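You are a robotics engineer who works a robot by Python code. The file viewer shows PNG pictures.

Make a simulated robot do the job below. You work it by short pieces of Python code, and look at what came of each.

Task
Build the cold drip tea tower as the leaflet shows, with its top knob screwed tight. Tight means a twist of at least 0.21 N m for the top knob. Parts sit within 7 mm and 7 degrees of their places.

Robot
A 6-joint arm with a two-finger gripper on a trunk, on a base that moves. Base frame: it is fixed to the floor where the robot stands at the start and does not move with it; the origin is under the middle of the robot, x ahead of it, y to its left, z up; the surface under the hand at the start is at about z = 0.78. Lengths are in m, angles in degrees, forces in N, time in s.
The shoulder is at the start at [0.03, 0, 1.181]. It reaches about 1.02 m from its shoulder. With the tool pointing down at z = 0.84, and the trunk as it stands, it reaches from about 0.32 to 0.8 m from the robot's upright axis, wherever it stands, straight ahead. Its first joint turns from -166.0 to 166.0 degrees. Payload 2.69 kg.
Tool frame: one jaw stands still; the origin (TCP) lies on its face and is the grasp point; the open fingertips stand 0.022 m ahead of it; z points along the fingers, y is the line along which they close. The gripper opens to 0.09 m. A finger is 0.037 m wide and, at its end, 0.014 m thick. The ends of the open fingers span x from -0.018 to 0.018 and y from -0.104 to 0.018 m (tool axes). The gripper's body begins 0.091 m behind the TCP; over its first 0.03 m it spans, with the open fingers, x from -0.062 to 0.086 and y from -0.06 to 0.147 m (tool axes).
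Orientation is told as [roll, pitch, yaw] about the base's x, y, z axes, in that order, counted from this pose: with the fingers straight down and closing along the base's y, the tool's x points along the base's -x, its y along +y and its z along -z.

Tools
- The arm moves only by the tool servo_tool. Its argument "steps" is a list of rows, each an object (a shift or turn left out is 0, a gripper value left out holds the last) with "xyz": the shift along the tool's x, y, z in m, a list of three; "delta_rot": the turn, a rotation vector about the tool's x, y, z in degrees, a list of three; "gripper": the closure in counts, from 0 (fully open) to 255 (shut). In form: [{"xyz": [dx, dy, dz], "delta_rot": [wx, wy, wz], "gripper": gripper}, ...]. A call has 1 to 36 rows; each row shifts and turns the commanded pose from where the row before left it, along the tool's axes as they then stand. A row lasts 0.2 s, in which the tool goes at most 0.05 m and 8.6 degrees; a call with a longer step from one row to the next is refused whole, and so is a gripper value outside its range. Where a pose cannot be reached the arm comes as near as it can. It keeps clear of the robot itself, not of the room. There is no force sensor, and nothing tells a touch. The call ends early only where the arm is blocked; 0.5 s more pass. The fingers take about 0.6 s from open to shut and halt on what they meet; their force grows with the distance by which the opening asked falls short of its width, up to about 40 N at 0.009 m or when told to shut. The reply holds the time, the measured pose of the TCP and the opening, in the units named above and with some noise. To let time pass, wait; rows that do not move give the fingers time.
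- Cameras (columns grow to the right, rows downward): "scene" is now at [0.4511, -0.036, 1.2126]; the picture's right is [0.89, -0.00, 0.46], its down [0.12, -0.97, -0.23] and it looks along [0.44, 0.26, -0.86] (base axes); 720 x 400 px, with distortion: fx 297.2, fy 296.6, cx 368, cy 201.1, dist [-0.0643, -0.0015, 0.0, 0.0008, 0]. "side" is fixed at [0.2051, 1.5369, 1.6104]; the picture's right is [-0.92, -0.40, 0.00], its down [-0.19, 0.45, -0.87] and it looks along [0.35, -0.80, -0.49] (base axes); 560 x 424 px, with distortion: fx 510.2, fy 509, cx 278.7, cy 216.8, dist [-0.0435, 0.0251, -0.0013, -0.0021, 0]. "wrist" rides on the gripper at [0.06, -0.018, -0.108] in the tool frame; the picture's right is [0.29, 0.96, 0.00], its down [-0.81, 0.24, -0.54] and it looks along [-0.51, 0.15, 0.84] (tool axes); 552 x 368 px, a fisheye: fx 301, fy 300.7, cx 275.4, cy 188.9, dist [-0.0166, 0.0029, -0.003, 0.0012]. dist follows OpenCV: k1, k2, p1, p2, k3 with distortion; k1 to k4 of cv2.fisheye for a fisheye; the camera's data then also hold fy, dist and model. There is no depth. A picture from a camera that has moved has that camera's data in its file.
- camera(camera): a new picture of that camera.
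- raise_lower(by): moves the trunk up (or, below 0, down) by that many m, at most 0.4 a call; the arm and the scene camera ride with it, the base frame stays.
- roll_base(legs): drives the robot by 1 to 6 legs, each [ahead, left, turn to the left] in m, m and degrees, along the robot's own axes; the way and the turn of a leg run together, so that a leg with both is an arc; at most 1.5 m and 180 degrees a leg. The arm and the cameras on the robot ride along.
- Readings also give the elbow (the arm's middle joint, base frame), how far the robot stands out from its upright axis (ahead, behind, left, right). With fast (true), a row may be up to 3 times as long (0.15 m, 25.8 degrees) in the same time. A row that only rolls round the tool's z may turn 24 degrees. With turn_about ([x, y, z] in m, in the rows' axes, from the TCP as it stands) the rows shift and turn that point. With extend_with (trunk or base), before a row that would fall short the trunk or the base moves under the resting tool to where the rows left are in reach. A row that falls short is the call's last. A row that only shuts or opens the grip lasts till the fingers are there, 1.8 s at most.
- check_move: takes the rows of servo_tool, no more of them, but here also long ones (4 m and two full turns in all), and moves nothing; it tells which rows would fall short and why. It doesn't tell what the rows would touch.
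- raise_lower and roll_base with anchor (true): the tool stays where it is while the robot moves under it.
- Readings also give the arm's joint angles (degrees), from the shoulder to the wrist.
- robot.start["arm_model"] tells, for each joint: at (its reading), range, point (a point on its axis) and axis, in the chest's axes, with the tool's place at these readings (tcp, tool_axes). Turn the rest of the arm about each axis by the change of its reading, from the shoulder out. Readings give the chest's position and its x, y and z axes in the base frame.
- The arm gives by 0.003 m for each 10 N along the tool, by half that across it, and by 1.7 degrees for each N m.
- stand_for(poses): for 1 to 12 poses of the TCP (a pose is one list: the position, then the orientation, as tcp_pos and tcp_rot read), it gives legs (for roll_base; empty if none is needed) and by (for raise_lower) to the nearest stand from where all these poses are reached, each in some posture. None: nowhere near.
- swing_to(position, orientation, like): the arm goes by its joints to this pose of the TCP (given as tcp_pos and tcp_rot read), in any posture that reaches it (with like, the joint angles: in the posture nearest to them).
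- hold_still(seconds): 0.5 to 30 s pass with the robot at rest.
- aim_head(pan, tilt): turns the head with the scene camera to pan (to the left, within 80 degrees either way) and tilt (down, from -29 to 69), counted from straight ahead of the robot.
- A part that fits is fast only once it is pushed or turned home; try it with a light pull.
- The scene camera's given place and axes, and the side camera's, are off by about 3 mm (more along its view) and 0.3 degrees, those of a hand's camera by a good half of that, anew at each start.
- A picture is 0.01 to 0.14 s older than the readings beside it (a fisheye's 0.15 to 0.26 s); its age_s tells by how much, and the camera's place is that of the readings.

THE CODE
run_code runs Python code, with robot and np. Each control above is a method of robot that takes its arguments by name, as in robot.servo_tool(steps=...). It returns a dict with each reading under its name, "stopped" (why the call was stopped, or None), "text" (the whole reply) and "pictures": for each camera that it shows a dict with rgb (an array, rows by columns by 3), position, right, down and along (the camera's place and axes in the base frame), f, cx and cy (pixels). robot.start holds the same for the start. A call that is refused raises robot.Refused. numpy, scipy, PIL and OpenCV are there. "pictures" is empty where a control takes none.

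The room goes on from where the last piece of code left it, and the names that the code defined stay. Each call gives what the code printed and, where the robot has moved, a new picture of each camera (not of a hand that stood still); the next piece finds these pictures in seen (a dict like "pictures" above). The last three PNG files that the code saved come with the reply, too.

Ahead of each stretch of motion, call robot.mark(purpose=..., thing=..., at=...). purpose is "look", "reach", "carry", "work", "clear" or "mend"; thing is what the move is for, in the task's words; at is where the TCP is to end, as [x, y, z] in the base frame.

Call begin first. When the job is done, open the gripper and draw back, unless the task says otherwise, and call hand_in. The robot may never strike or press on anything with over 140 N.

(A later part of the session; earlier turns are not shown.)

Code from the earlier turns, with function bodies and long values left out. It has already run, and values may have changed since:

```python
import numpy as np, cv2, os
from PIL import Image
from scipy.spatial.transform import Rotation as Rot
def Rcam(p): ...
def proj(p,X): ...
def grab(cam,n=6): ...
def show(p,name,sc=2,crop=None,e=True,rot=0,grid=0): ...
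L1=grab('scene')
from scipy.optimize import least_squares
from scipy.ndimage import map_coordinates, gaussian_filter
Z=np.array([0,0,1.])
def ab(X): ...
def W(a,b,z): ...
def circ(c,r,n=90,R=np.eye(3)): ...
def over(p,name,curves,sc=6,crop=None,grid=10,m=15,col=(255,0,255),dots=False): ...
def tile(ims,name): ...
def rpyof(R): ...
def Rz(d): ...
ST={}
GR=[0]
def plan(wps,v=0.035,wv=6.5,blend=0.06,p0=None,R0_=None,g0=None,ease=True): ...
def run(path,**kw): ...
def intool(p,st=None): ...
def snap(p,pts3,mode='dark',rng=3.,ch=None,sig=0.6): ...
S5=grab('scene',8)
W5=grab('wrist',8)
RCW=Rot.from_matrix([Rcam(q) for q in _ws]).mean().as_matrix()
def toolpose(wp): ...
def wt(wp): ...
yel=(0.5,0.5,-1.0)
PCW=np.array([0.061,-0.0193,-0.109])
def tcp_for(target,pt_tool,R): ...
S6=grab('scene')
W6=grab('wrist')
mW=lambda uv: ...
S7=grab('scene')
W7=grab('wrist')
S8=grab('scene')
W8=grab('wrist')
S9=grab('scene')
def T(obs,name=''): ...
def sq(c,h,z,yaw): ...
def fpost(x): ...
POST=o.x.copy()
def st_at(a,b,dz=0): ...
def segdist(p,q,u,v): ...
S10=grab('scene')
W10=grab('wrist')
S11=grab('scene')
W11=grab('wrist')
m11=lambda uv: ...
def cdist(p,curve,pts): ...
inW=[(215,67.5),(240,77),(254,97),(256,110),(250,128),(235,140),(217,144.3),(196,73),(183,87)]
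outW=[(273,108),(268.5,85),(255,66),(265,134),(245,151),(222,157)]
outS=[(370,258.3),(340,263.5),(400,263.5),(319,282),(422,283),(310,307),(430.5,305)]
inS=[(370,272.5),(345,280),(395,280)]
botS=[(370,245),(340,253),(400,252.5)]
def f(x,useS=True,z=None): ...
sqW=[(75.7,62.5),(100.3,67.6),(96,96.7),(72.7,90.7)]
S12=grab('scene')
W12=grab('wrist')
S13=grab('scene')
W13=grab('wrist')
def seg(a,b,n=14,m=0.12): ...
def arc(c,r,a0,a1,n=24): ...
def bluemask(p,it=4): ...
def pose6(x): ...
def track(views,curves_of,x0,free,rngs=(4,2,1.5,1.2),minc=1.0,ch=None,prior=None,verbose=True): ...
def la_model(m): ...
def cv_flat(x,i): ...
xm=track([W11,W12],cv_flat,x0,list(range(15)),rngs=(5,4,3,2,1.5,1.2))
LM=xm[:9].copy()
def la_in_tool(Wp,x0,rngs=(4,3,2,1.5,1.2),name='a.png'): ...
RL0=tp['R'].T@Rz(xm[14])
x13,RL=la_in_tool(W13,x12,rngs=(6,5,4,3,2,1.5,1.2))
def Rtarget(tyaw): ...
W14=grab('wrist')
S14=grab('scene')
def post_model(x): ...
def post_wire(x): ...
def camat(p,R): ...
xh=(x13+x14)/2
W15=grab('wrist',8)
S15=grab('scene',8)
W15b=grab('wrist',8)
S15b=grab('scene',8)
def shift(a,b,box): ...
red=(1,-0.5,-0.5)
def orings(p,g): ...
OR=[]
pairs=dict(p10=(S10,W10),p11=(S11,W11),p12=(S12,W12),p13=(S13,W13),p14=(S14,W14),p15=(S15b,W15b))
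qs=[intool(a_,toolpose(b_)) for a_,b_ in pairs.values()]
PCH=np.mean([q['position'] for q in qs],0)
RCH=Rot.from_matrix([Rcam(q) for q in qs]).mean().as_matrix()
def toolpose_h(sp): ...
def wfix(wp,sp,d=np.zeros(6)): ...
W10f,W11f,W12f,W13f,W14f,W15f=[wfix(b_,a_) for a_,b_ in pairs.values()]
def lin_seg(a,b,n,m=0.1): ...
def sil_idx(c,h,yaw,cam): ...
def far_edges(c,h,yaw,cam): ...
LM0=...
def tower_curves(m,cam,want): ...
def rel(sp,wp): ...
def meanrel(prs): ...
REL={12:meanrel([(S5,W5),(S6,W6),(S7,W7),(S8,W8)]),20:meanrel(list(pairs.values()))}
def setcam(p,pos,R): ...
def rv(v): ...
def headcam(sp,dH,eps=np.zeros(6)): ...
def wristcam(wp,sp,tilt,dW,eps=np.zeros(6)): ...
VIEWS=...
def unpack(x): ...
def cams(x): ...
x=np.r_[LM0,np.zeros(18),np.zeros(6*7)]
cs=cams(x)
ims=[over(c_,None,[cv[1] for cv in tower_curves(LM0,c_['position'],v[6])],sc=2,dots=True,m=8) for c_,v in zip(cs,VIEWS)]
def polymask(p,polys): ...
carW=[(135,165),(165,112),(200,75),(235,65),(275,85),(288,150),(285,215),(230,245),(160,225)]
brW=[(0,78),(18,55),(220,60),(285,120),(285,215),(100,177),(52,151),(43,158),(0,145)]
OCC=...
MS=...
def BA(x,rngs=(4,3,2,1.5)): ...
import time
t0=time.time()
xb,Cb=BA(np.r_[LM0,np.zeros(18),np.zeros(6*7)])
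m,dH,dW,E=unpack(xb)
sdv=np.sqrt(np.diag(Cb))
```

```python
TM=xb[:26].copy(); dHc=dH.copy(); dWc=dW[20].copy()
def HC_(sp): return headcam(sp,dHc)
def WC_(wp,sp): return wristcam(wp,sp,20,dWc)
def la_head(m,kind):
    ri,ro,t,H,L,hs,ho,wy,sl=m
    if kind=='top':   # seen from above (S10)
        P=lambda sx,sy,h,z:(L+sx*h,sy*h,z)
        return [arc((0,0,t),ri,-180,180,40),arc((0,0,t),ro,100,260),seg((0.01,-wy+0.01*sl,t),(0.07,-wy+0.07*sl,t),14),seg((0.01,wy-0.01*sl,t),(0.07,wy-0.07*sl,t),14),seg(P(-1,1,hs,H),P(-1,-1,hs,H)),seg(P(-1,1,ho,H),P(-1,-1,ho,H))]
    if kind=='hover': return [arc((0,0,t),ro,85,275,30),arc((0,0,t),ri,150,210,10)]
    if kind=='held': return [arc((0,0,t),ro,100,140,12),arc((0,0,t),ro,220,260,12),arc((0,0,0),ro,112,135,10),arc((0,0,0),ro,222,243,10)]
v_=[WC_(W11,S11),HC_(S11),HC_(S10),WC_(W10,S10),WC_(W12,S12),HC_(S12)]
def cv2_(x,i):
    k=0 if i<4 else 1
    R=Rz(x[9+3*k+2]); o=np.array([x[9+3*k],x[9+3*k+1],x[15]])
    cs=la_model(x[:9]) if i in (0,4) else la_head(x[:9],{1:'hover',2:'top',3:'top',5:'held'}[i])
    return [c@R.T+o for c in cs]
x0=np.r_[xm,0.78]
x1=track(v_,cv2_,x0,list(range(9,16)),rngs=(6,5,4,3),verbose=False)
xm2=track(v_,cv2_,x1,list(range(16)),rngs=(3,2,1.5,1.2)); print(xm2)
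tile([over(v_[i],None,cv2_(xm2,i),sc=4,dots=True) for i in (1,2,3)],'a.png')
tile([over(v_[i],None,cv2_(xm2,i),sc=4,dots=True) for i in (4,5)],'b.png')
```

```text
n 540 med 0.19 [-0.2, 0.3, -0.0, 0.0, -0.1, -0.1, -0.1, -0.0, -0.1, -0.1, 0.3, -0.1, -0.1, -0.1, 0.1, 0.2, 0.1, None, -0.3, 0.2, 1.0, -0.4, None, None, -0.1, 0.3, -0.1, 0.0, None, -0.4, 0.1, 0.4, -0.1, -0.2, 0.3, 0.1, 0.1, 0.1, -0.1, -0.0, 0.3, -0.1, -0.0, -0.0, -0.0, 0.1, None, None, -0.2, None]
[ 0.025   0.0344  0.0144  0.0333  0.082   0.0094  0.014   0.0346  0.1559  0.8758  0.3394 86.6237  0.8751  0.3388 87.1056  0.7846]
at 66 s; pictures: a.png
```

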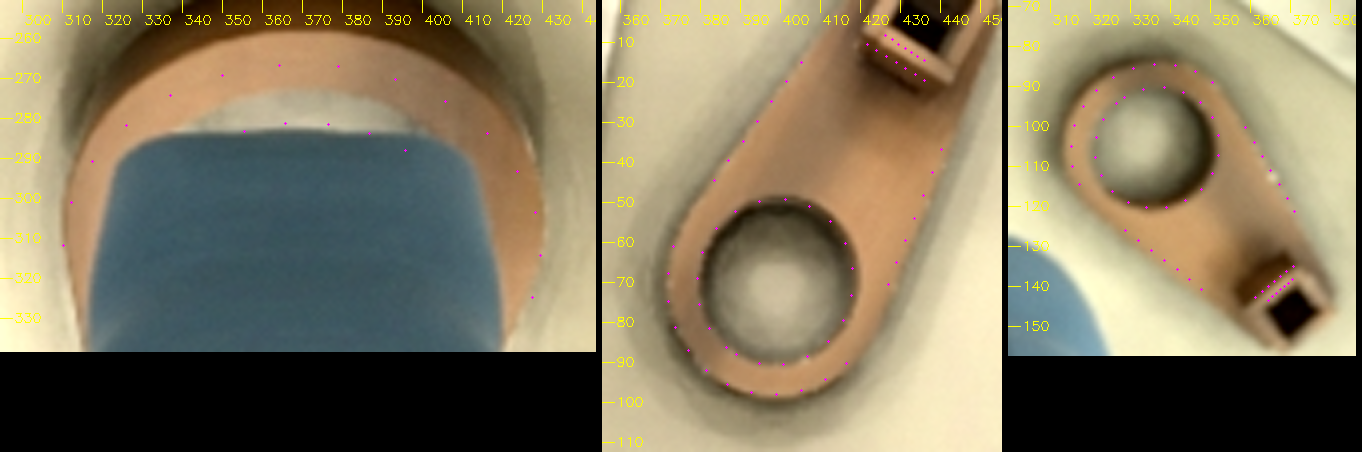

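```python
sq12=[(8.7,92.3),(36,99.5),(36.3,140.3),(10,130.5)]
in10=[(399.5,48.3),(419.6,69),(399.5,90.8),(379.7,70),(413.5,54.3),(385.5,54.5),(385.5,85),(413.7,85)]
out10=[(398,99.2),(371.7,70),(379.5,91),(417,91)]
inW10=[(335.5,90.3),(351.5,106),(335.5,121),(320,106)]
sqW10=[(370.8,140.3),(377.5,146.3),(369.8,153.3),(364,146.3)]
def sqc(x,k):
    R=Rz(x[9+3*k+2]); o=np.array([x[9+3*k],x[9+3*k+1],x[15]]); L,hs,H=x[4],x[5],x[3]
    return np.array([(L+sx*hs,sy*hs,H) for sx,sy in [(1,-1),(-1,-1),(-1,1),(1,1)]])@R.T+o
def fpick(x,split=False):
    c=np.array([x[9],x[10],x[15]+x[2]])
    o=[cdist(v_[0],circ(c,x[0],200),inW),cdist(v_[0],circ(c,x[1],200),outW),cdist(v_[1],circ(c,x[1],200),outS),cdist(v_[1],circ(c,x[0],200),inS),cdist(v_[1],circ(c-Z*x[2],x[1],200),botS),
       cdist(v_[2],circ(c,x[0],200),in10),cdist(v_[2],circ(c,x[1],200),out10),cdist(v_[3],circ(c,x[0],200),inW10),
       (proj(v_[0],sqc(x,0))-sqW).ravel(),(proj(v_[3],sqc(x,0))-np.array(sqW10)[[1,0,3,2]][[1,0,3,2]][[1,0,3,2]]).ravel()*0]
    o.append((proj(v_[3],sqc(x,0).mean(0))[0]-np.mean(sqW10,0)))
    o.append((proj(v_[2],sqc(x,0)[1:3])-np.array([(438.8,13),(427.3,6)])).ravel())
    return o if split else np.concatenate(o)
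fr=[0,1,2,3,4,5,9,10,11,15]
def g(y): xx=x0.copy(); xx[fr]=y; return fpick(xx)
o=least_squares(g,x0[fr],x_scale='jac'); xx=x0.copy(); xx[fr]=o.x; print(xx)
for r_ in fpick(xx,True): print(r_.round(1))
```

```text
[ 0.0255  0.0358  0.0153  0.0387  0.0833  0.0091  0.0142  0.0353  0.1586  0.8749  0.3397 86.3771  0.8724  0.3376 87.0277  0.7776]
[-1.2 -3.  -2.4 -1.1  0.4  0.9  2.1 -0.8 -0.6]
[-0.9 -1.5 -1.6  0.3  0.5  0.9]
[ 0.5  2.2  0.9  0.8 -1.5  1.2 -0.9]
[2.1 1.7 0.2]
[ 0.3  0.2 -0.6]
[ 0.7  2.2  0.3 -1.5  1.7 -0.5 -1.   2.1]
[ 0.4 -1.5 -0.6  0.7]
[-1.3 -0.6  1.7  1. ]
[ 0.3 -0.4 -1.   0.6 -1.1 -0.3 -0.2 -1. ]
[-0.  0. -0.  0.  0. -0.  0. -0.]
[ 0.6 -1.5]
[-0.5  1.6 -2.1  0.2]
at 66 s; pictures: none, as the robot has not moved
```

```python
def finger_px(sp):
    im=gaussian_filter(sp['rgb'].astype(np.float32),(0.7,0.7,0)); g=im[...,0]
    def edge(v): d=np.abs(np.gradient(v)); k=d[1:-1].argmax()+1; a,b,c=d[k-1:k+2]; return k+0.5*(a-c)/(a-2*b+c)
    top=np.median([275+edge(g[275:300,u]) for u in range(355,395,3)])
    vs=[int(round(top))+d for d in (18,20,22,24)]
    l=np.median([310+edge(g[v,310:340]) for v in vs]); r_=np.median([405+edge(g[v,405:435]) for v in vs])
    return np.array([(l+r_)/2,top,r_-l])
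for n,(a_,b_) in dict(p10=(S10,W10),p11=(S11,W11),p12=(S12,W12),p13=(S13,W13),p14=(S14,W14),p15=(S15,W15),p15b=(S15b,W15b)).items():
    tp=toolpose(b_); q=intool(a_,tp)
    print(n,finger_px(a_).round(2),'predicted from given poses',proj(q,[0,0.008,0.022]).round(2), 'yaw',rpyof(tp['R'])[2].round(0))
tile([show(p,None,4,(310,270,440,340),grid=10) for p in (S10,S13,S14)],'a.png');tile([show(p,None,4,(310,270,440,340),grid=10) for p in (S14,S15,S15b)],'b.png')
```

```text
p10 [370.68 289.6  103.06] predicted from given poses [[372.11 304.87]] yaw 25.0
p11 [367.92 283.41  94.42] predicted from given poses [[371.55 299.36]] yaw -178.0
p12 [370.44 282.89 110.11] predicted from given poses [[374.91 297.72]] yaw -178.0
p13 [368.22 283.41  95.25] predicted from given poses [[371.58 299.94]] yaw -178.0
p14 [373.02 289.86  99.82] predicted from given poses [[369.53 299.14]] yaw 16.0
p15 [367.75 289.06 110.75] predicted from given poses [[365.15 302.11]] yaw 16.0
p15b [367.76 289.06 110.7 ] predicted from given poses [[365.19 302.35]] yaw 16.0
at 66 s; pictures: a.png, b.png
```

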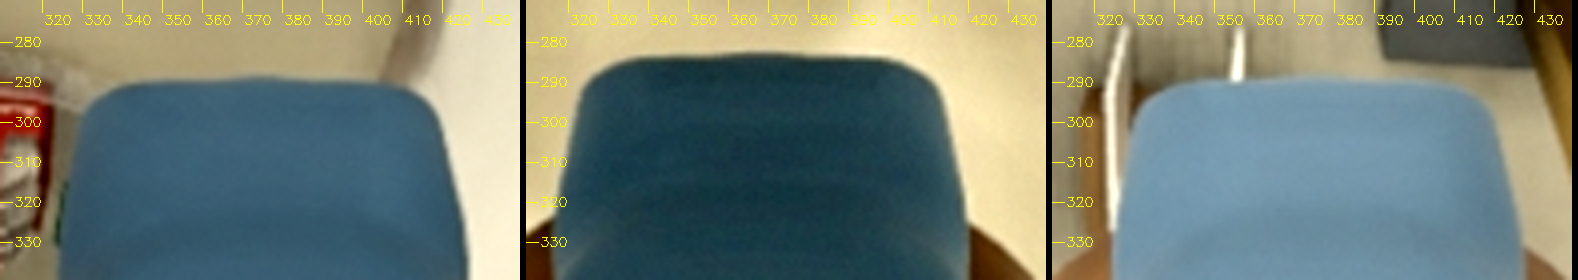

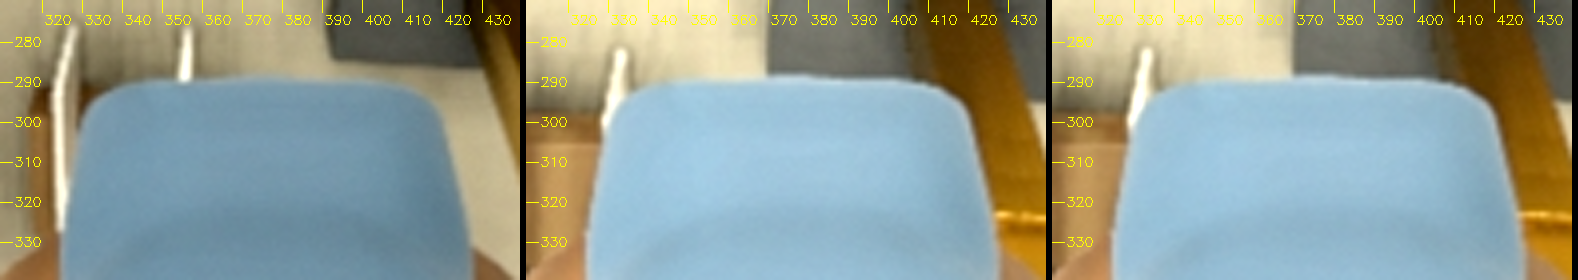

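```python
E15=E[6]
Hc=headcam(S15b,dHc,E15); Wc=wristcam(W15b,S15b,20,dWc,E15)
Hc14=headcam(S14,dHc,E[5]); Wc14=wristcam(W14,S14,20,dWc,E[5])
# express everything in the wrist camera's own tool frame (PCW,RCW)
def frame_of(Wc): return toolpose(Wc)
F15=frame_of(Wc); Ht=intool(Hc,F15); Wt=wt(W15b); Ht14=intool(Hc14,frame_of(Wc14))
def cvs(x,i):
    R=rv(x[3:6])@RL0; m=LM.copy(); m[:8]*=x[6]
    cs=la_model(m) if i==0 else [arc((0,0,m[2]),m[1],100,135,12),arc((0,0,m[2]),m[1],228,262,12),arc((0,0,0),m[1],110,135,10),arc((0,0,0),m[1],225,250,10)]
    return [c@R.T+x[:3] for c in cs]
x7=track([Wt],cvs,np.r_[xh,1.0],list(range(6)))
ims=[]
for sc_ in (1.0,1.02):
    xx=x7.copy(); xx[6]=sc_; xx[:3]=PCW+(x7[:3]-PCW)*sc_
    ims.append(over(Ht14,None,cvs(xx,1),sc=8,crop=(275,320,475,400),dots=True))
Image.fromarray(np.vstack(ims)).save('a.png')
print(x7)
```

```text
n 185 med 0.19 [-0.1, -0.5, 0.4, 0.0, -0.3, 0.0, -0.1, 0.1, -0.1, 0.0, 0.4, -0.1, 0.1, 0.0, 0.5, -0.0]
[ 0.0009 -0.0353  0.0223  0.0313  0.0056  0.0013  1.    ]
at 66 s; pictures: a.png
```

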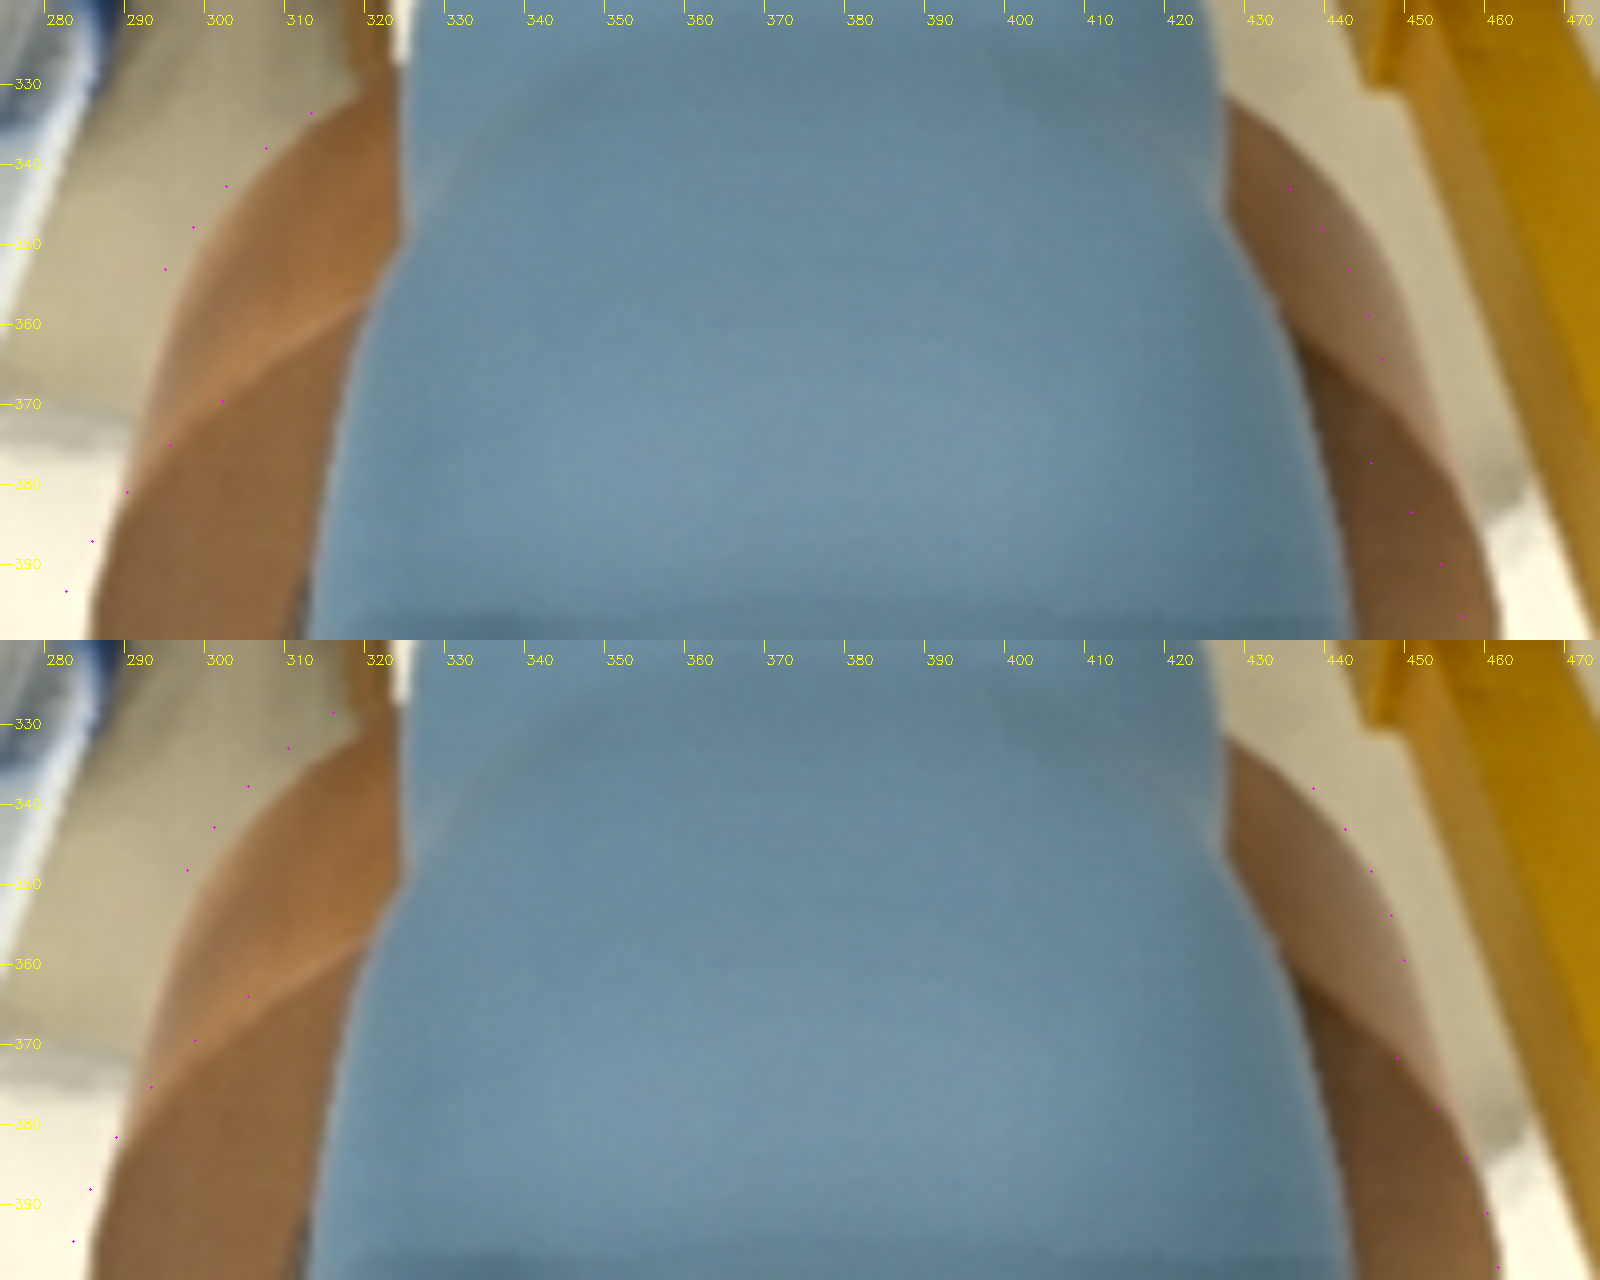

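```python
def finger_px(sp):
    im=gaussian_filter(sp['rgb'].astype(np.float32),(0.7,0.7,0)); g=(im[...,2]-im[...,0])
    def edge(v): d=np.abs(np.gradient(v)); k=d[1:-1].argmax()+1; a,b,c=d[k-1:k+2]; return k+0.5*(a-c)/(a-2*b+c)
    top=np.median([275+edge(g[275:300,u]) for u in range(355,395,3)])
    vs=[int(round(top))+d for d in (12,14,16,18,20,22,24)]
    l=np.median([310+edge(g[v,310:340]) for v in vs]); r_=np.median([405+edge(g[v,405:435]) for v in vs])
    return np.array([(l+r_)/2,top,r_-l])
FP={n:finger_px(a_) for n,(a_,b_) in pairs.items()}; print(FP)
# fixed observations
def snapobs(c_,curves,ms,rg=1.5,modes=None):
    out=[]
    for j,cv in enumerate(curves):
        mode,ch,sg,mc=modes[j] if modes else ('edge',None,0.6,1.0)
        uv,n,ok,cn=snap(c_,cv,mode,rg if mode=='edge' else rg+2,ch,sg); ok&=cn>mc
        ui=np.clip(np.round(uv).astype(int),0,np.array(ms.shape[::-1])-1); ok&=~ms[ui[:,1],ui[:,0]]; out.append((uv,n,ok))
    return out
OBT=[]
for c_,v in zip(cams(xb),VIEWS):
    tc=tower_curves(TM,v[3]['position'],v[6]); OBT.append(snapobs(c_,[t[1] for t in tc],MS[v[0]],1.5,[(t[2],t[3],0.6 if t[2]=='edge' else 1.2,4 if t[2]=='edge' else 2) for t in tc]))
OB11=snapobs(W11,cv_flat(xm,0),bluemask(W11)); OB12=snapobs(W12,cv_flat(xm,1),bluemask(W12))
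OB15=snapobs(Wt,cvs(x7,0),bluemask(W15b)); OB13=snapobs(wt(W13),cvs(np.r_[x13,1],0),bluemask(W13))
hb14=[(313,334.3),(305,342.3),(299.5,350),(428.5,331.3),(438,339.3),(446,349)]
ht14=[(318,358.3),(308,364.7),(298,372.7),(290,383.5),(286.2,394),(438,361.5),(447,369),(455,378),(460,388),(462,397)]
STOPS=[L1,S5,S6,S7,S8,S14,S15b,S10,S11,S12]
RS=[Rot.from_matrix(Rcam(p)).as_matrix() for p in STOPS]
names=dict(tm=26,ew=6,ec=6,w12=6,w20=6,E=6*len(STOPS),la=9,p11=4,p12=3,hand=6,fin=2,st=9)
IDX={};k=0
for n,l in names.items(): IDX[n]=slice(k,k+l); k+=l
X0=np.zeros(k); X0[IDX['tm']]=TM; X0[IDX['la']]=LM; X0[IDX['p11']]=np.r_[xm[9:12],0.78]; X0[IDX['p12']]=xm[12:15]; X0[IDX['hand']]=x7[:6]; X0[IDX['fin']]=[0,0.012]
dg=np.radians
SG=np.zeros(k); SG[IDX['tm']]=np.r_[[.01,.01,3,.002,.0001,.002,.01,.002,.01,.0001,.0001,.003,.003,.0001,.0001,.003,.005,.005,.005],[.005]*6,.002]
SG[IDX['ew']]=[.0025]*3+[dg(.3)]*3; SG[IDX['ec']]=[.001]*3+[dg(.2)]*3; SG[IDX['w12']]=SG[IDX['w20']]=[.002]*3+[dg(.25)]*3
SG[IDX['E']]=np.tile([.0003]*3+[dg(.03)]*3,len(STOPS)); SG[IDX['la']]=[.005]*8+[.05]; SG[IDX['p11']]=[.01,.01,5,.003]; SG[IDX['p12']]=[.01,.01,5]; SG[IDX['hand']]=[.01]*3+[.1]*3; SG[IDX['fin']]=[.003,.01]; SG[IDX['st']]=[.001]*3+[.0004]*3+[.0004]*3
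def nomhead(X,k):
    e=X[IDX['E']].reshape(-1,6)[k]; return STOPS[k]['position']+e[:3],rv(e[3:])@RS[k]
def head_of(X,p,pos,R):
    ew=X[IDX['ew']]; ec=X[IDX['ec']]; return setcam(p,pos+ew[:3]+R@ec[:3],rv(ew[3:])@R@rv(ec[3:]))
def wrist_of(X,p,pos,R,tilt=20,st=0):
    d=X[IDX['w%d'%tilt]]; t,Rr=REL[tilt]; return setcam(p,pos+R@(t+Rr@d[:3])+st,R@Rr@rv(d[3:]))
def resid(X,split=False):
    o={}; tm=X[IDX['tm']]; la=X[IDX['la']].copy(); stl=X[IDX['st']].reshape(3,3)
    NH=[nomhead(X,k) for k in range(len(STOPS))]
    for v,ob in zip(VIEWS,OBT):
        c_=head_of(X,v[3],*NH[v[1]]) if v[2]=='h' else wrist_of(X,v[3],*NH[v[1]],v[5],stl[2] if v[0]=='W8' else 0)
        tc=tower_curves(tm,v[3]['position'],v[6]); uvp=proj(c_,np.vstack([t[1] for t in tc]))
        wg=np.concatenate([np.full(len(t[1]),0.8 if t[0] in('or','ring') else 0.5) for t in tc])
        o[v[0]]=(((uvp-np.vstack([b[0] for b in ob]))*np.vstack([b[1] for b in ob])).sum(1)/wg)[np.concatenate([b[2] for b in ob])]
    mod=np.vstack(la_model(la))
    def er(c_,pts,ob): return (((proj(c_,pts)-np.vstack([b[0] for b in ob]))*np.vstack([b[1] for b in ob])).sum(1)/0.7)[np.concatenate([b[2] for b in ob])]
    p11=X[IDX['p11']]; p12=X[IDX['p12']]; o11=np.array([p11[0],p11[1],p11[3]]); R11=Rz(p11[2])
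    w11=wrist_of(X,W11,*NH[8],20,stl[1]); o['W11']=er(w11,mod@R11.T+o11,OB11)
    o['W12']=er(wrist_of(X,W12,*NH[9]),mod@Rz(p12[2]).T+np.array([p12[0],p12[1],p11[3]]),OB12)
    c=o11+Z*la[2]; h11=head_of(X,S11,*NH[8]); h10=head_of(X,S10,*NH[7]); w10=wrist_of(X,W10,*NH[7],20,stl[0])
    Q=np.array([(la[4]+sx*la[5],sy*la[5],la[3]) for sx,sy in [(1,-1),(-1,-1),(-1,1),(1,1)]])@R11.T+o11
    o['S11']=np.r_[cdist(h11,circ(c,la[1]),outS),cdist(h11,circ(c,la[0]),inS),cdist(h11,circ(o11,la[1]),botS)]/0.5
    o['S10']=np.r_[cdist(h10,circ(c,la[0]),in10),cdist(h10,circ(c,la[1]),out10),(proj(h10,Q[1:3])-np.array([(438.8,13),(427.3,6)])).ravel()]/0.5
    o['W10']=np.r_[cdist(w10,circ(c,la[0]),inW10),proj(w10,Q.mean(0))[0]-np.mean(sqW10,0)]/0.4
    h=X[IDX['hand']]; Rh=rv(h[3:])@RL0; o['W15h']=er(Wt,mod@Rh.T+h[:3],OB15)
    F=toolpose(wrist_of(X,W14,*NH[5])); h14=head_of(X,S14,*NH[5]); tw=lambda P:(P@Rh.T+h[:3])@F['R'].T+F['p']
    o['S14h']=np.r_[cdist(h14,tw(circ((0,0,0),la[1])),hb14),cdist(h14,tw(circ((0,0,la[2]),la[1])),ht14)]/0.5
    fo=[]
    for n,k in dict(p10=7,p11=8,p12=9,p14=5,p15=6).items():
        F=toolpose(wrist_of(X,W14,*NH[k])); fo.append(proj(head_of(X,STOPS[k],*NH[k]),F['p']+F['R']@np.r_[X[IDX['fin']],0.02])[0]-FP[n][:2])
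    o['fin']=np.concatenate(fo)/0.3
    if split: return o
    r_=np.concatenate(list(o.values())); r_=np.sign(r_)*2*np.sqrt(np.log1p(r_*r_/4))
    return np.r_[r_,(X-X0)/SG,(tm[11]-la[4])/0.0002]
t0=time.time(); o=least_squares(resid,X0,x_scale=SG,max_nfev=15); XB=o.x; print(time.time()-t0)
CB=np.linalg.inv(o.jac.T@o.jac)
for n,v in resid(XB,True).items(): print(n,len(v),np.sqrt(np.median(v**2)).round(2),np.abs(v).max().round(1))
for n in names: print(n,XB[IDX[n]] if n!='E' else (XB[IDX[n]].reshape(-1,6)[:,:3]*1000).round(1).tolist())
def gap(X):
    F=toolpose(wrist_of(X,W15b,*nomhead(X,6))); h=X[IDX['hand']]; hole=F['p']+F['R']@(h[:3]+rv(h[3:])@RL0@[X[IDX['la']][4],0,0]); tm=X[IDX['tm']]
    return np.array([tm[0],tm[1],tm[6]])-ab(hole)
J=np.array([(gap(XB+np.eye(len(XB))[i]*SG[i]*1e-3)-gap(XB))/(SG[i]*1e-3) for i in range(len(XB))]).T
print('hole->post',gap(XB)*1000,'sd',np.sqrt(np.diag(J@CB@J.T))*1000)
```

```text
{'p10': array([371.45  , 289.5148,  99.678 ]), 'p11': array([368.2934, 283.5149,  94.51  ]), 'p12': array([368.3255, 283.2912,  94.087 ]), 'p13': array([368.1788, 283.5796,  94.5018]), 'p14': array([375.3945, 289.3684,  93.1182]), 'p15': array([375.54  , 289.4229,  94.1484])}
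50.676655530929565
L1 150 0.23 2.7
S5 61 0.1 0.7
S6 109 0.17 1.1
W6 73 0.1 0.8
S7 14 0.22 0.5
W7 58 0.14 0.4
S8 80 0.12 1.2
W8 105 0.28 2.6
S14 129 0.13 1.2
S15 85 0.13 1.1
W15 79 0.12 0.7
W11 210 0.19 1.9
W12 195 0.24 1.4
S11 13 0.94 2.6
S10 16 0.55 3.8
W10 6 0.46 1.1
W15h 189 0.27 1.8
S14h 16 0.54 1.3
fin 10 0.16 10.9
tm [ 0.9224 -0.6655  1.4943  0.0125  0.9285  0.009   1.0399  0.0054  1.0558  1.068   0.003   0.0845  0.8112  0.0298  0.034   0.8026  0.0601  0.1491
  0.0405  0.864  -0.3522  0.7985  0.8754 -0.4271  0.7986  0.0271]
ew [-0.0017  0.0013  0.0004 -0.002  -0.0019 -0.0004]
ec [-0.0008  0.0001  0.0002 -0.001  -0.0009 -0.002 ]
w12 [-0.0007 -0.0003 -0.0007 -0.      0.004   0.0016]
w20 [-0.0006 -0.001  -0.0008  0.0006  0.0024  0.0025]
E [[0.0, -0.0, -0.0], [0.0, 0.1, 0.0], [0.0, 0.2, -0.1], [-0.1, -0.3, 0.1], [-0.0, -0.1, 0.0], [0.1, 0.1, -0.1], [-0.0, 0.0, 0.1], [-0.1, -0.1, -0.0], [0.1, 0.1, 0.4], [-0.0, -0.0, -0.4]]
la [0.0259 0.0356 0.0154 0.0354 0.0845 0.0097 0.0145 0.0362 0.1608]
p11 [ 0.8749  0.3403 86.3887  0.7789]
p12 [ 0.874   0.3393 86.869 ]
hand [-0.0004 -0.0355  0.0235  0.0345  0.0044  0.0046]
fin [-0.0009  0.0163]
st [-0.0005  0.0002 -0.     -0.      0.0003  0.0008 -0.0003 -0.0002  0.    ]
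hole->post [ 70.6089 -13.5382 -31.8027] sd [0.3439 0.4311 0.5314]
at 66 s; pictures: none, as the robot has not moved
```

```python
TM=XB[IDX['tm']].copy(); LM=XB[IDX['la']].copy(); xh=XB[IDX['hand']].copy(); RL=rv(xh[3:])@RL0; SQB=xh[:3]+RL@[LM[4],0,0]
def calH(sp): return head_of(XB,sp,sp['position'],Rot.from_matrix(Rcam(sp)).as_matrix())
def calW(wp,sp): return wrist_of(XB,wp,sp['position'],Rot.from_matrix(Rcam(sp)).as_matrix())
def sync():
    sp=robot.camera(camera='scene')['pictures']['scene']; tp=toolpose(calW(W14,sp)); ST['p']=tp['p']; ST['R']=tp['R']
def look(n=6):
    sp=grab('scene',n); wp=grab('wrist',n); return calH(sp),calW(wp,sp)
sync(); print(ab(ST['p']),ab(np.array(ST['tcp_pos'])))
TYAW=TM[2]; PO=W(TM[0],TM[1],0); Rp=Rtarget(TYAW)@RL.T
print('turn needed',np.degrees(Rot.from_matrix(Rp@ST['R'].T).as_rotvec()))
def holerep():
    hb=ST['p']+ST['R']@SQB; print('hole-post mm',(ab(hb-PO)*1000).round(2),'tilt',np.degrees(Rot.from_matrix(ST['R']@RL@Rtarget(TYAW).T).as_rotvec()).round(2))
holerep()
f_=lambda z,d=(0,0): tcp_for(PO+W(d[0],d[1],z),SQB,Rp)
path=plan([(f_(1.078,(-0.03,0.004)),Rp),(f_(1.078),Rp),(f_(1.047),Rp)],v=0.016,blend=0.005); path+=[path[-1]]
r=run(path); holerep()
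S16,W16=look()
tile([over(W16,None,post_wire(TM[:10]),sc=6,crop=(0,50,130,180),dots=True),over(S16,None,post_wire(TM[:10])+[circ(TM[19:22],TM[25]),circ(TM[22:25],TM[25])],sc=3,crop=(200,100,460,400),dots=True)],'a.png')
```

```text
[ 0.8464 -0.5333  1.0967] [ 0.8464 -0.5344  1.0961]
turn needed [ 0.0044 -0.487   0.4042]
hole-post mm [ -70.6    13.5  1071.69] tilt [-0.    0.49 -0.4 ]
t 68.5 abz [ 0.9155 -0.5473  1.0743] rpy [2.0, -0.7, 16.4] w 0.0114 q [-7.6, 46.2, 0.0, 68.1, 2.2, 65.3, -11.2] stopped None
  err mm [-0.4 -0.5  2.5] deg [-0.1  -0.19 -0.35]
hole-post mm [  -1.05   -0.62 1049.8 ] tilt [-0.1  -0.19 -0.35]
at 68 s; pictures: scene, wrist, side, a.png
```

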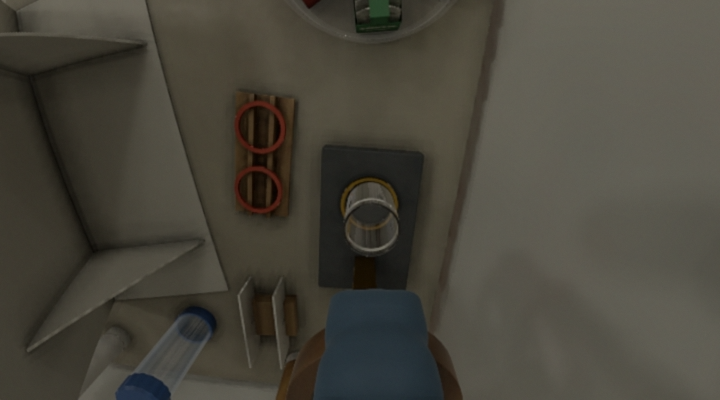

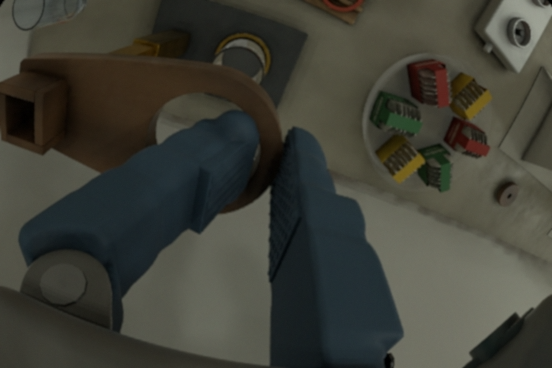

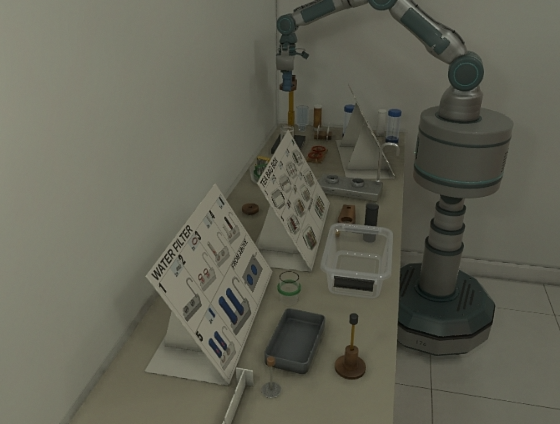

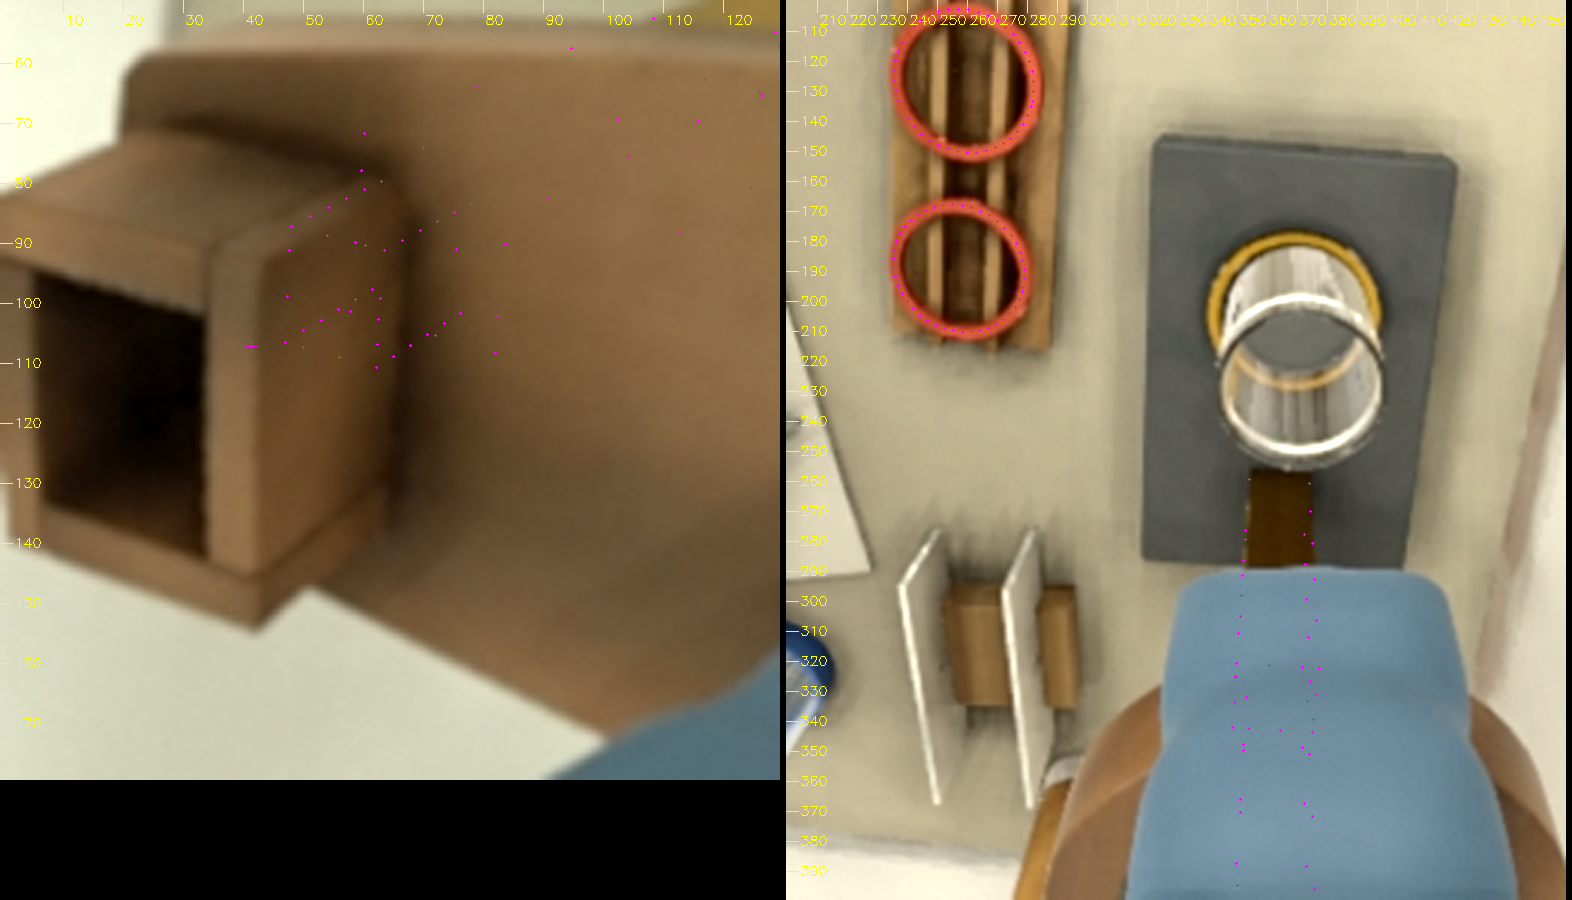

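```python
def inhand(Wn): print('hub shift px',shift(W15b,Wn,(2,85,48,140)).round(2))
inhand(W16)
print(((ab(orings(S16,[TM[19:22],TM[22:25]]))-ab(np.array([TM[19:22],TM[22:25]])))[:,:2]*1000).round(2).ravel())
path=[(ST['p'],ST['R'],255),(f_(1.046),Rp,255),(f_(1.0425),Rp,255),(f_(1.0425),Rp,255)]
r=run(path); holerep()
S17,W17=look(); inhand(W17)
```

```text
hub shift px [ 0.02 -0.06]
[ 0.63 -0.25  0.65 -0.26]
t 69.2 abz [ 0.9164 -0.5459  1.0675] rpy [2.0, -0.4, 17.0] w 0.0114 q [-7.7, 46.9, 0.0, 67.9, 2.4, 65.0, -11.7] stopped None
  err mm [0.5 0.9 0.2] deg [0.01 0.01 0.15]
hole-post mm [   0.76    0.89 1042.66] tilt [0.01 0.01 0.15]
hub shift px [-0.27 -0.1 ]
at 69 s; pictures: scene, wrist, side
```

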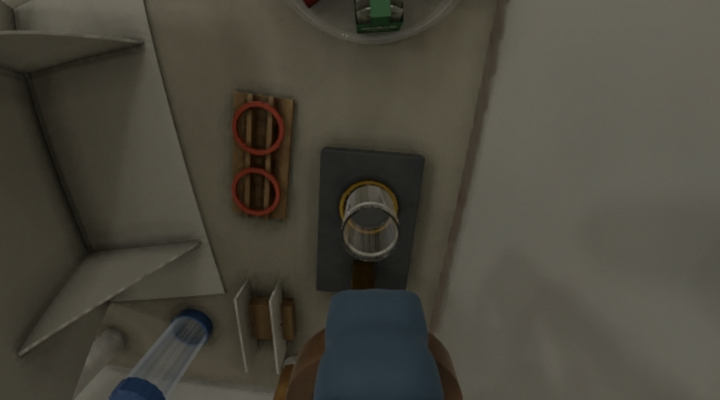

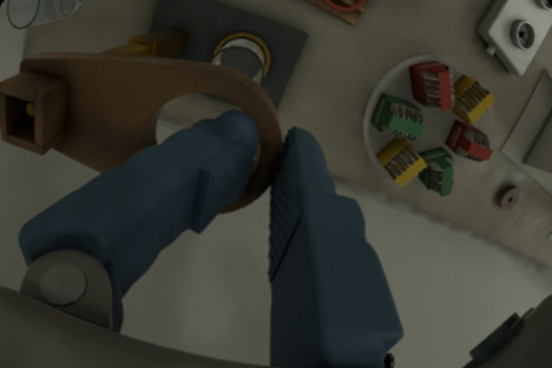

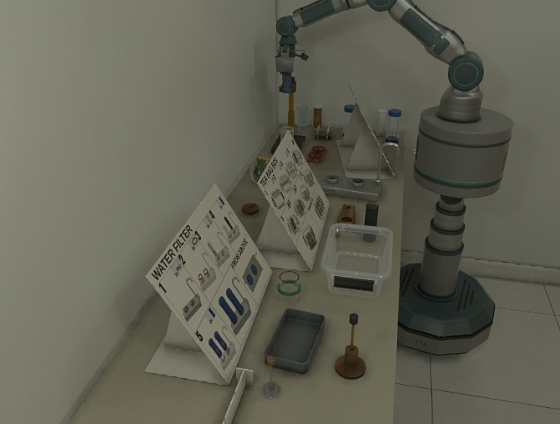

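```python
print('reading-true',(ab(np.array(ST['tcp_pos'])-ST['p'])*1000).round(1))
print(((ab(orings(S17,[TM[19:22],TM[22:25]]))-ab(np.array([TM[19:22],TM[22:25]])))[:,:2]*1000).round(2).ravel())
W15c=calW(W15b,S15b)
stud=lambda z,r=0.003:[circ(PO+Z*z,r,40)]
tile([over(W17,None,stud(1.068)+stud(1.070,0.002),sc=16,crop=(10,90,55,135),dots=True,grid=5),over(W15c,None,stud(1.068)+stud(1.070,0.002),sc=16,crop=(30,160,75,205),dots=True,grid=5),over(wristcam(W8,S8,12,dW[12],E[4]),None,[c+W(0.0013,-0.0003,0) for c in stud(1.068)+stud(1.070,0.002)],sc=16,crop=(0,10,35,45),dots=True,grid=5)],'a.png')
```

```text
reading-true [ 1.1  0.7 -0.6]
[0.25 0.01 0.22 0.05]
at 69 s; pictures: none, as the robot has not moved
```

View /workdir/runs/start0/a.png

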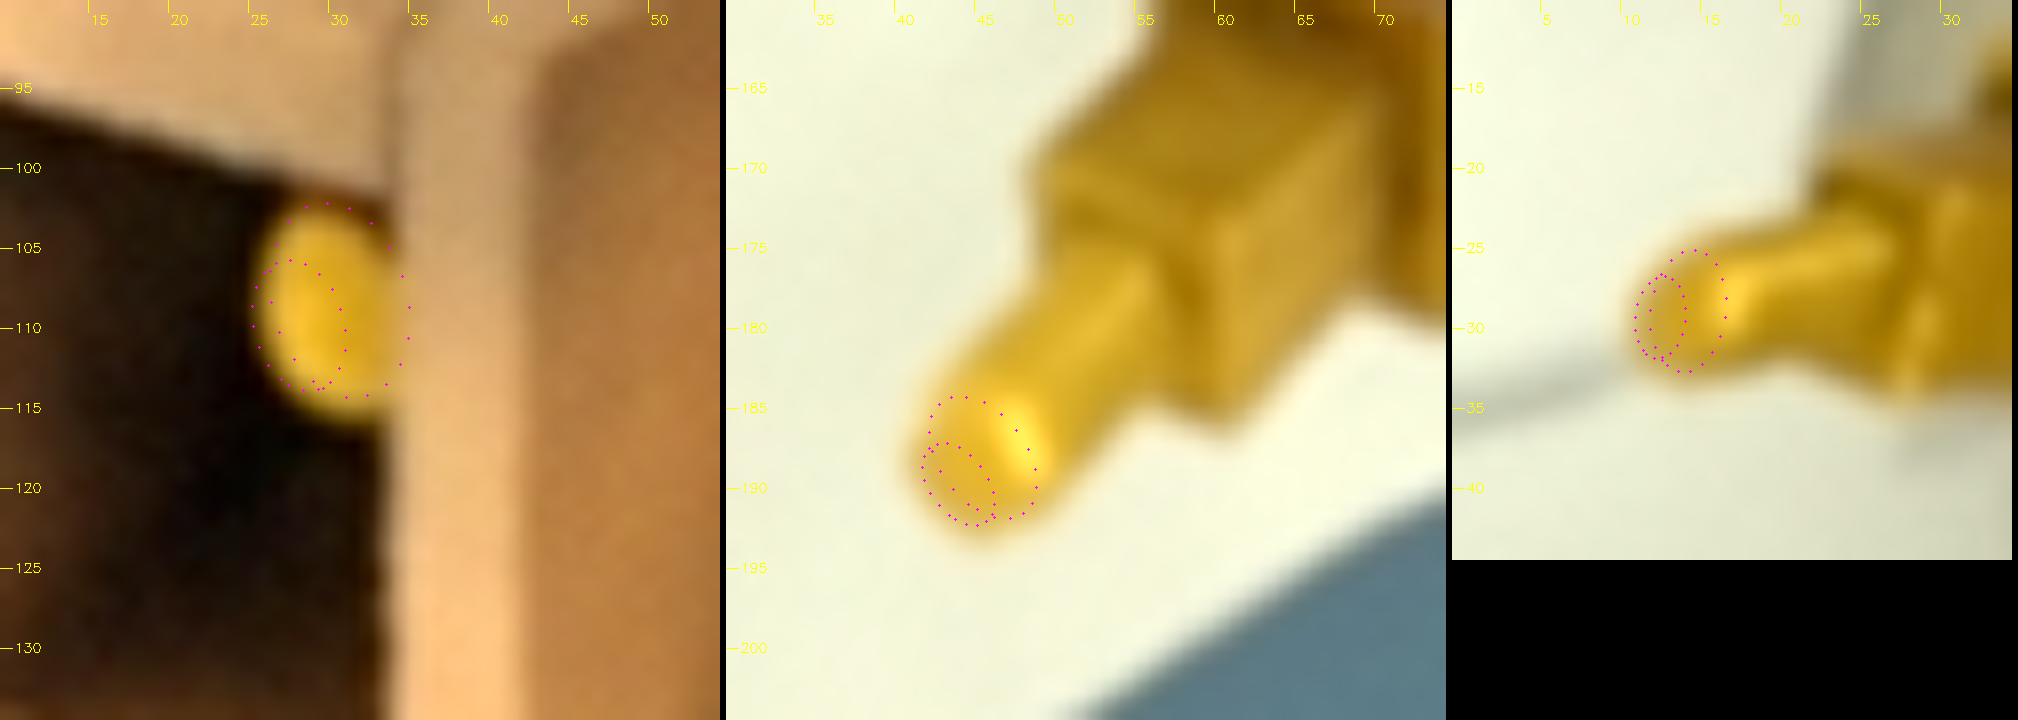

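```python
def step(dlist,g=None):
    p0=ST['p'].copy(); R=ST['R'].copy(); g=GR[0] if g is None else g; t0_=np.array(ST['tcp_pos'])
    path=[(p0,R,GR[0])]+[(p0+W(*d)/1000,R,g) for d in dlist]
    r=run(path); print('  moved true',(ab(ST['p']-p0)*1000).round(2),'reading',(ab(np.array(ST['tcp_pos'])-t0_)*1000).round(2),'reading-true',(ab(np.array(ST['tcp_pos'])-ST['p'])*1000).round(1)); return r
r=step([(-0.6,-0.8,-1),(-0.6,-0.8,-3),(-0.6,-0.8,-6),(-0.6,-0.8,-6)]); holerep()
S18,W18=look()
def inhand(Wn): print('hub shift px',shift(W15b,Wn,(0,135,60,160)).round(2),shift(W15b,Wn,(0,55,60,92)).round(2))
inhand(W18)
```

```text
t 70.3 abz [ 0.9157 -0.5474  1.0608] rpy [1.9, -0.4, 16.9] w 0.0114 q [-7.6, 47.2, 0.0, 68.5, 2.1, 64.1, -11.7] stopped None
  err mm [-0.1 -0.7 -0.7] deg [-0.31 -0.05  0.07]
  moved true [-0.75 -1.55 -6.68] reading [-1.46 -3.49 -6.6 ] reading-true [ 0.4 -1.3 -0.5]
hole-post mm [   0.15   -0.78 1036.62] tilt [-0.3  -0.04  0.21]
hub shift px [-4.06  5.23] [-7.11  2.68]
at 70 s; pictures: scene, wrist, side
```

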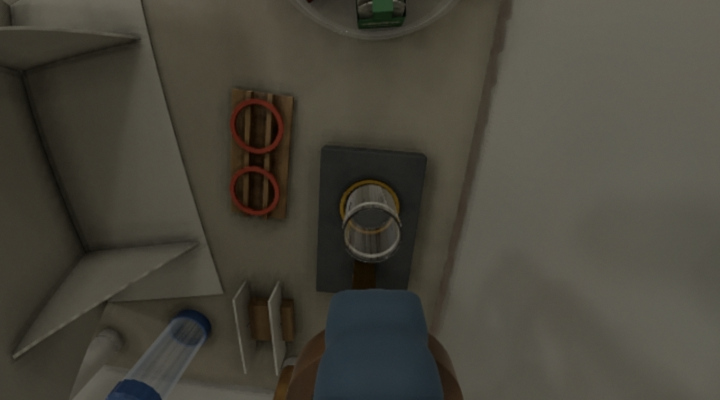

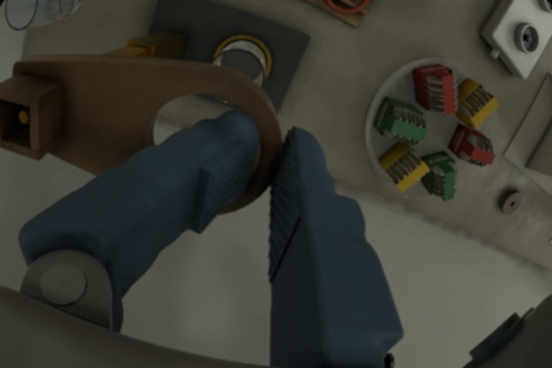

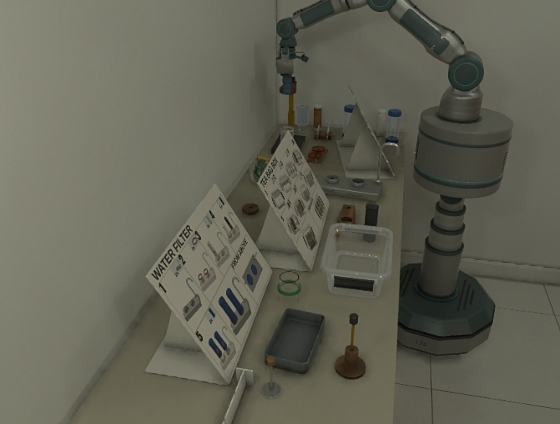

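```python
def la_model2(m):
    c=la_model(m); ri,ro,t,H,L,hs,ho,wy,sl=m
    return c+[seg((0.01,-wy+0.01*sl,0),(0.09,-wy+0.09*sl,0),24)]
def la_in_tool(Wp,x0,rngs=(4,3,2,1.5,1.2),name='a.png'):
    w=wt(Wp)
    def cvs(x,i):
        R=rv(x[3:6])@RL0; return [c@R.T+x[:3] for c in la_model(LM)]
    x=track([w],cvs,x0,list(range(6)),rngs=rngs)
    R=rv(x[3:6])@RL0
    print('origin',x[:3],'drot',np.degrees(x[3:]).round(2),'sq bottom',x[:3]+R@[LM[4],0,0],'sq top',x[:3]+R@[LM[4],0,LM[3]])
    if name: over(w,name,cvs(x,0),sc=5,dots=True)
    return x,R
x17,_=la_in_tool(W17,xh,name=None)
xi=xh.copy(); xi[3]+=dg(2.5); xi[2]-=0.0015
x18,RL18=la_in_tool(W18,xi,rngs=(5,4,3,2,1.5,1.2))
def holerep2(x):
    R=rv(x[3:])@RL0
    for z in (0,LM[3]): print('hole-post mm',(ab(ST['p']+ST['R']@(x[:3]+R@[LM[4],0,z])-PO)*1000).round(2))
    print('tilt about a,b,z',ab(np.degrees(Rot.from_matrix(ST['R']@R@Rtarget(TYAW).T).as_rotvec())).round(2))
holerep2(x18)
over(W18,'b.png',stud(1.068)+stud(1.070,0.002),sc=16,crop=(0,90,50,150),dots=True,grid=5)
```

```text
n 185 med 0.19 [0.3, -0.4, 0.3, 0.1, -0.2, -0.1, 0.0, 0.2, -0.1, -0.2, 0.2, -0.2, 0.1, -0.1, 0.2, -0.1]
origin [-0.0003 -0.0355  0.0235] drot [ 2.07 -0.11  0.1 ] sq bottom [ 0.0065 -0.1196  0.0201] sq top [ 0.0065 -0.1182 -0.0152]
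n 158 med 0.2 [-0.5, -0.3, 0.3, -0.0, -0.1, -0.1, None, 0.0, -0.2, -0.2, 0.2, -0.2, 0.3, -0.2, 0.3, -0.1]
origin [-0.0004 -0.0362  0.0224] drot [ 4.62 -0.    0.15] sq bottom [ 0.0065 -0.1201  0.0152] sq top [ 0.0065 -0.117  -0.02  ]
hole-post mm [   0.39   -1.34 1041.56]
hole-post mm [   0.07    0.45 1076.9 ]
tilt about a,b,z [-2.9  -0.52  0.32]
at 70 s; pictures: a.png, b.png
```

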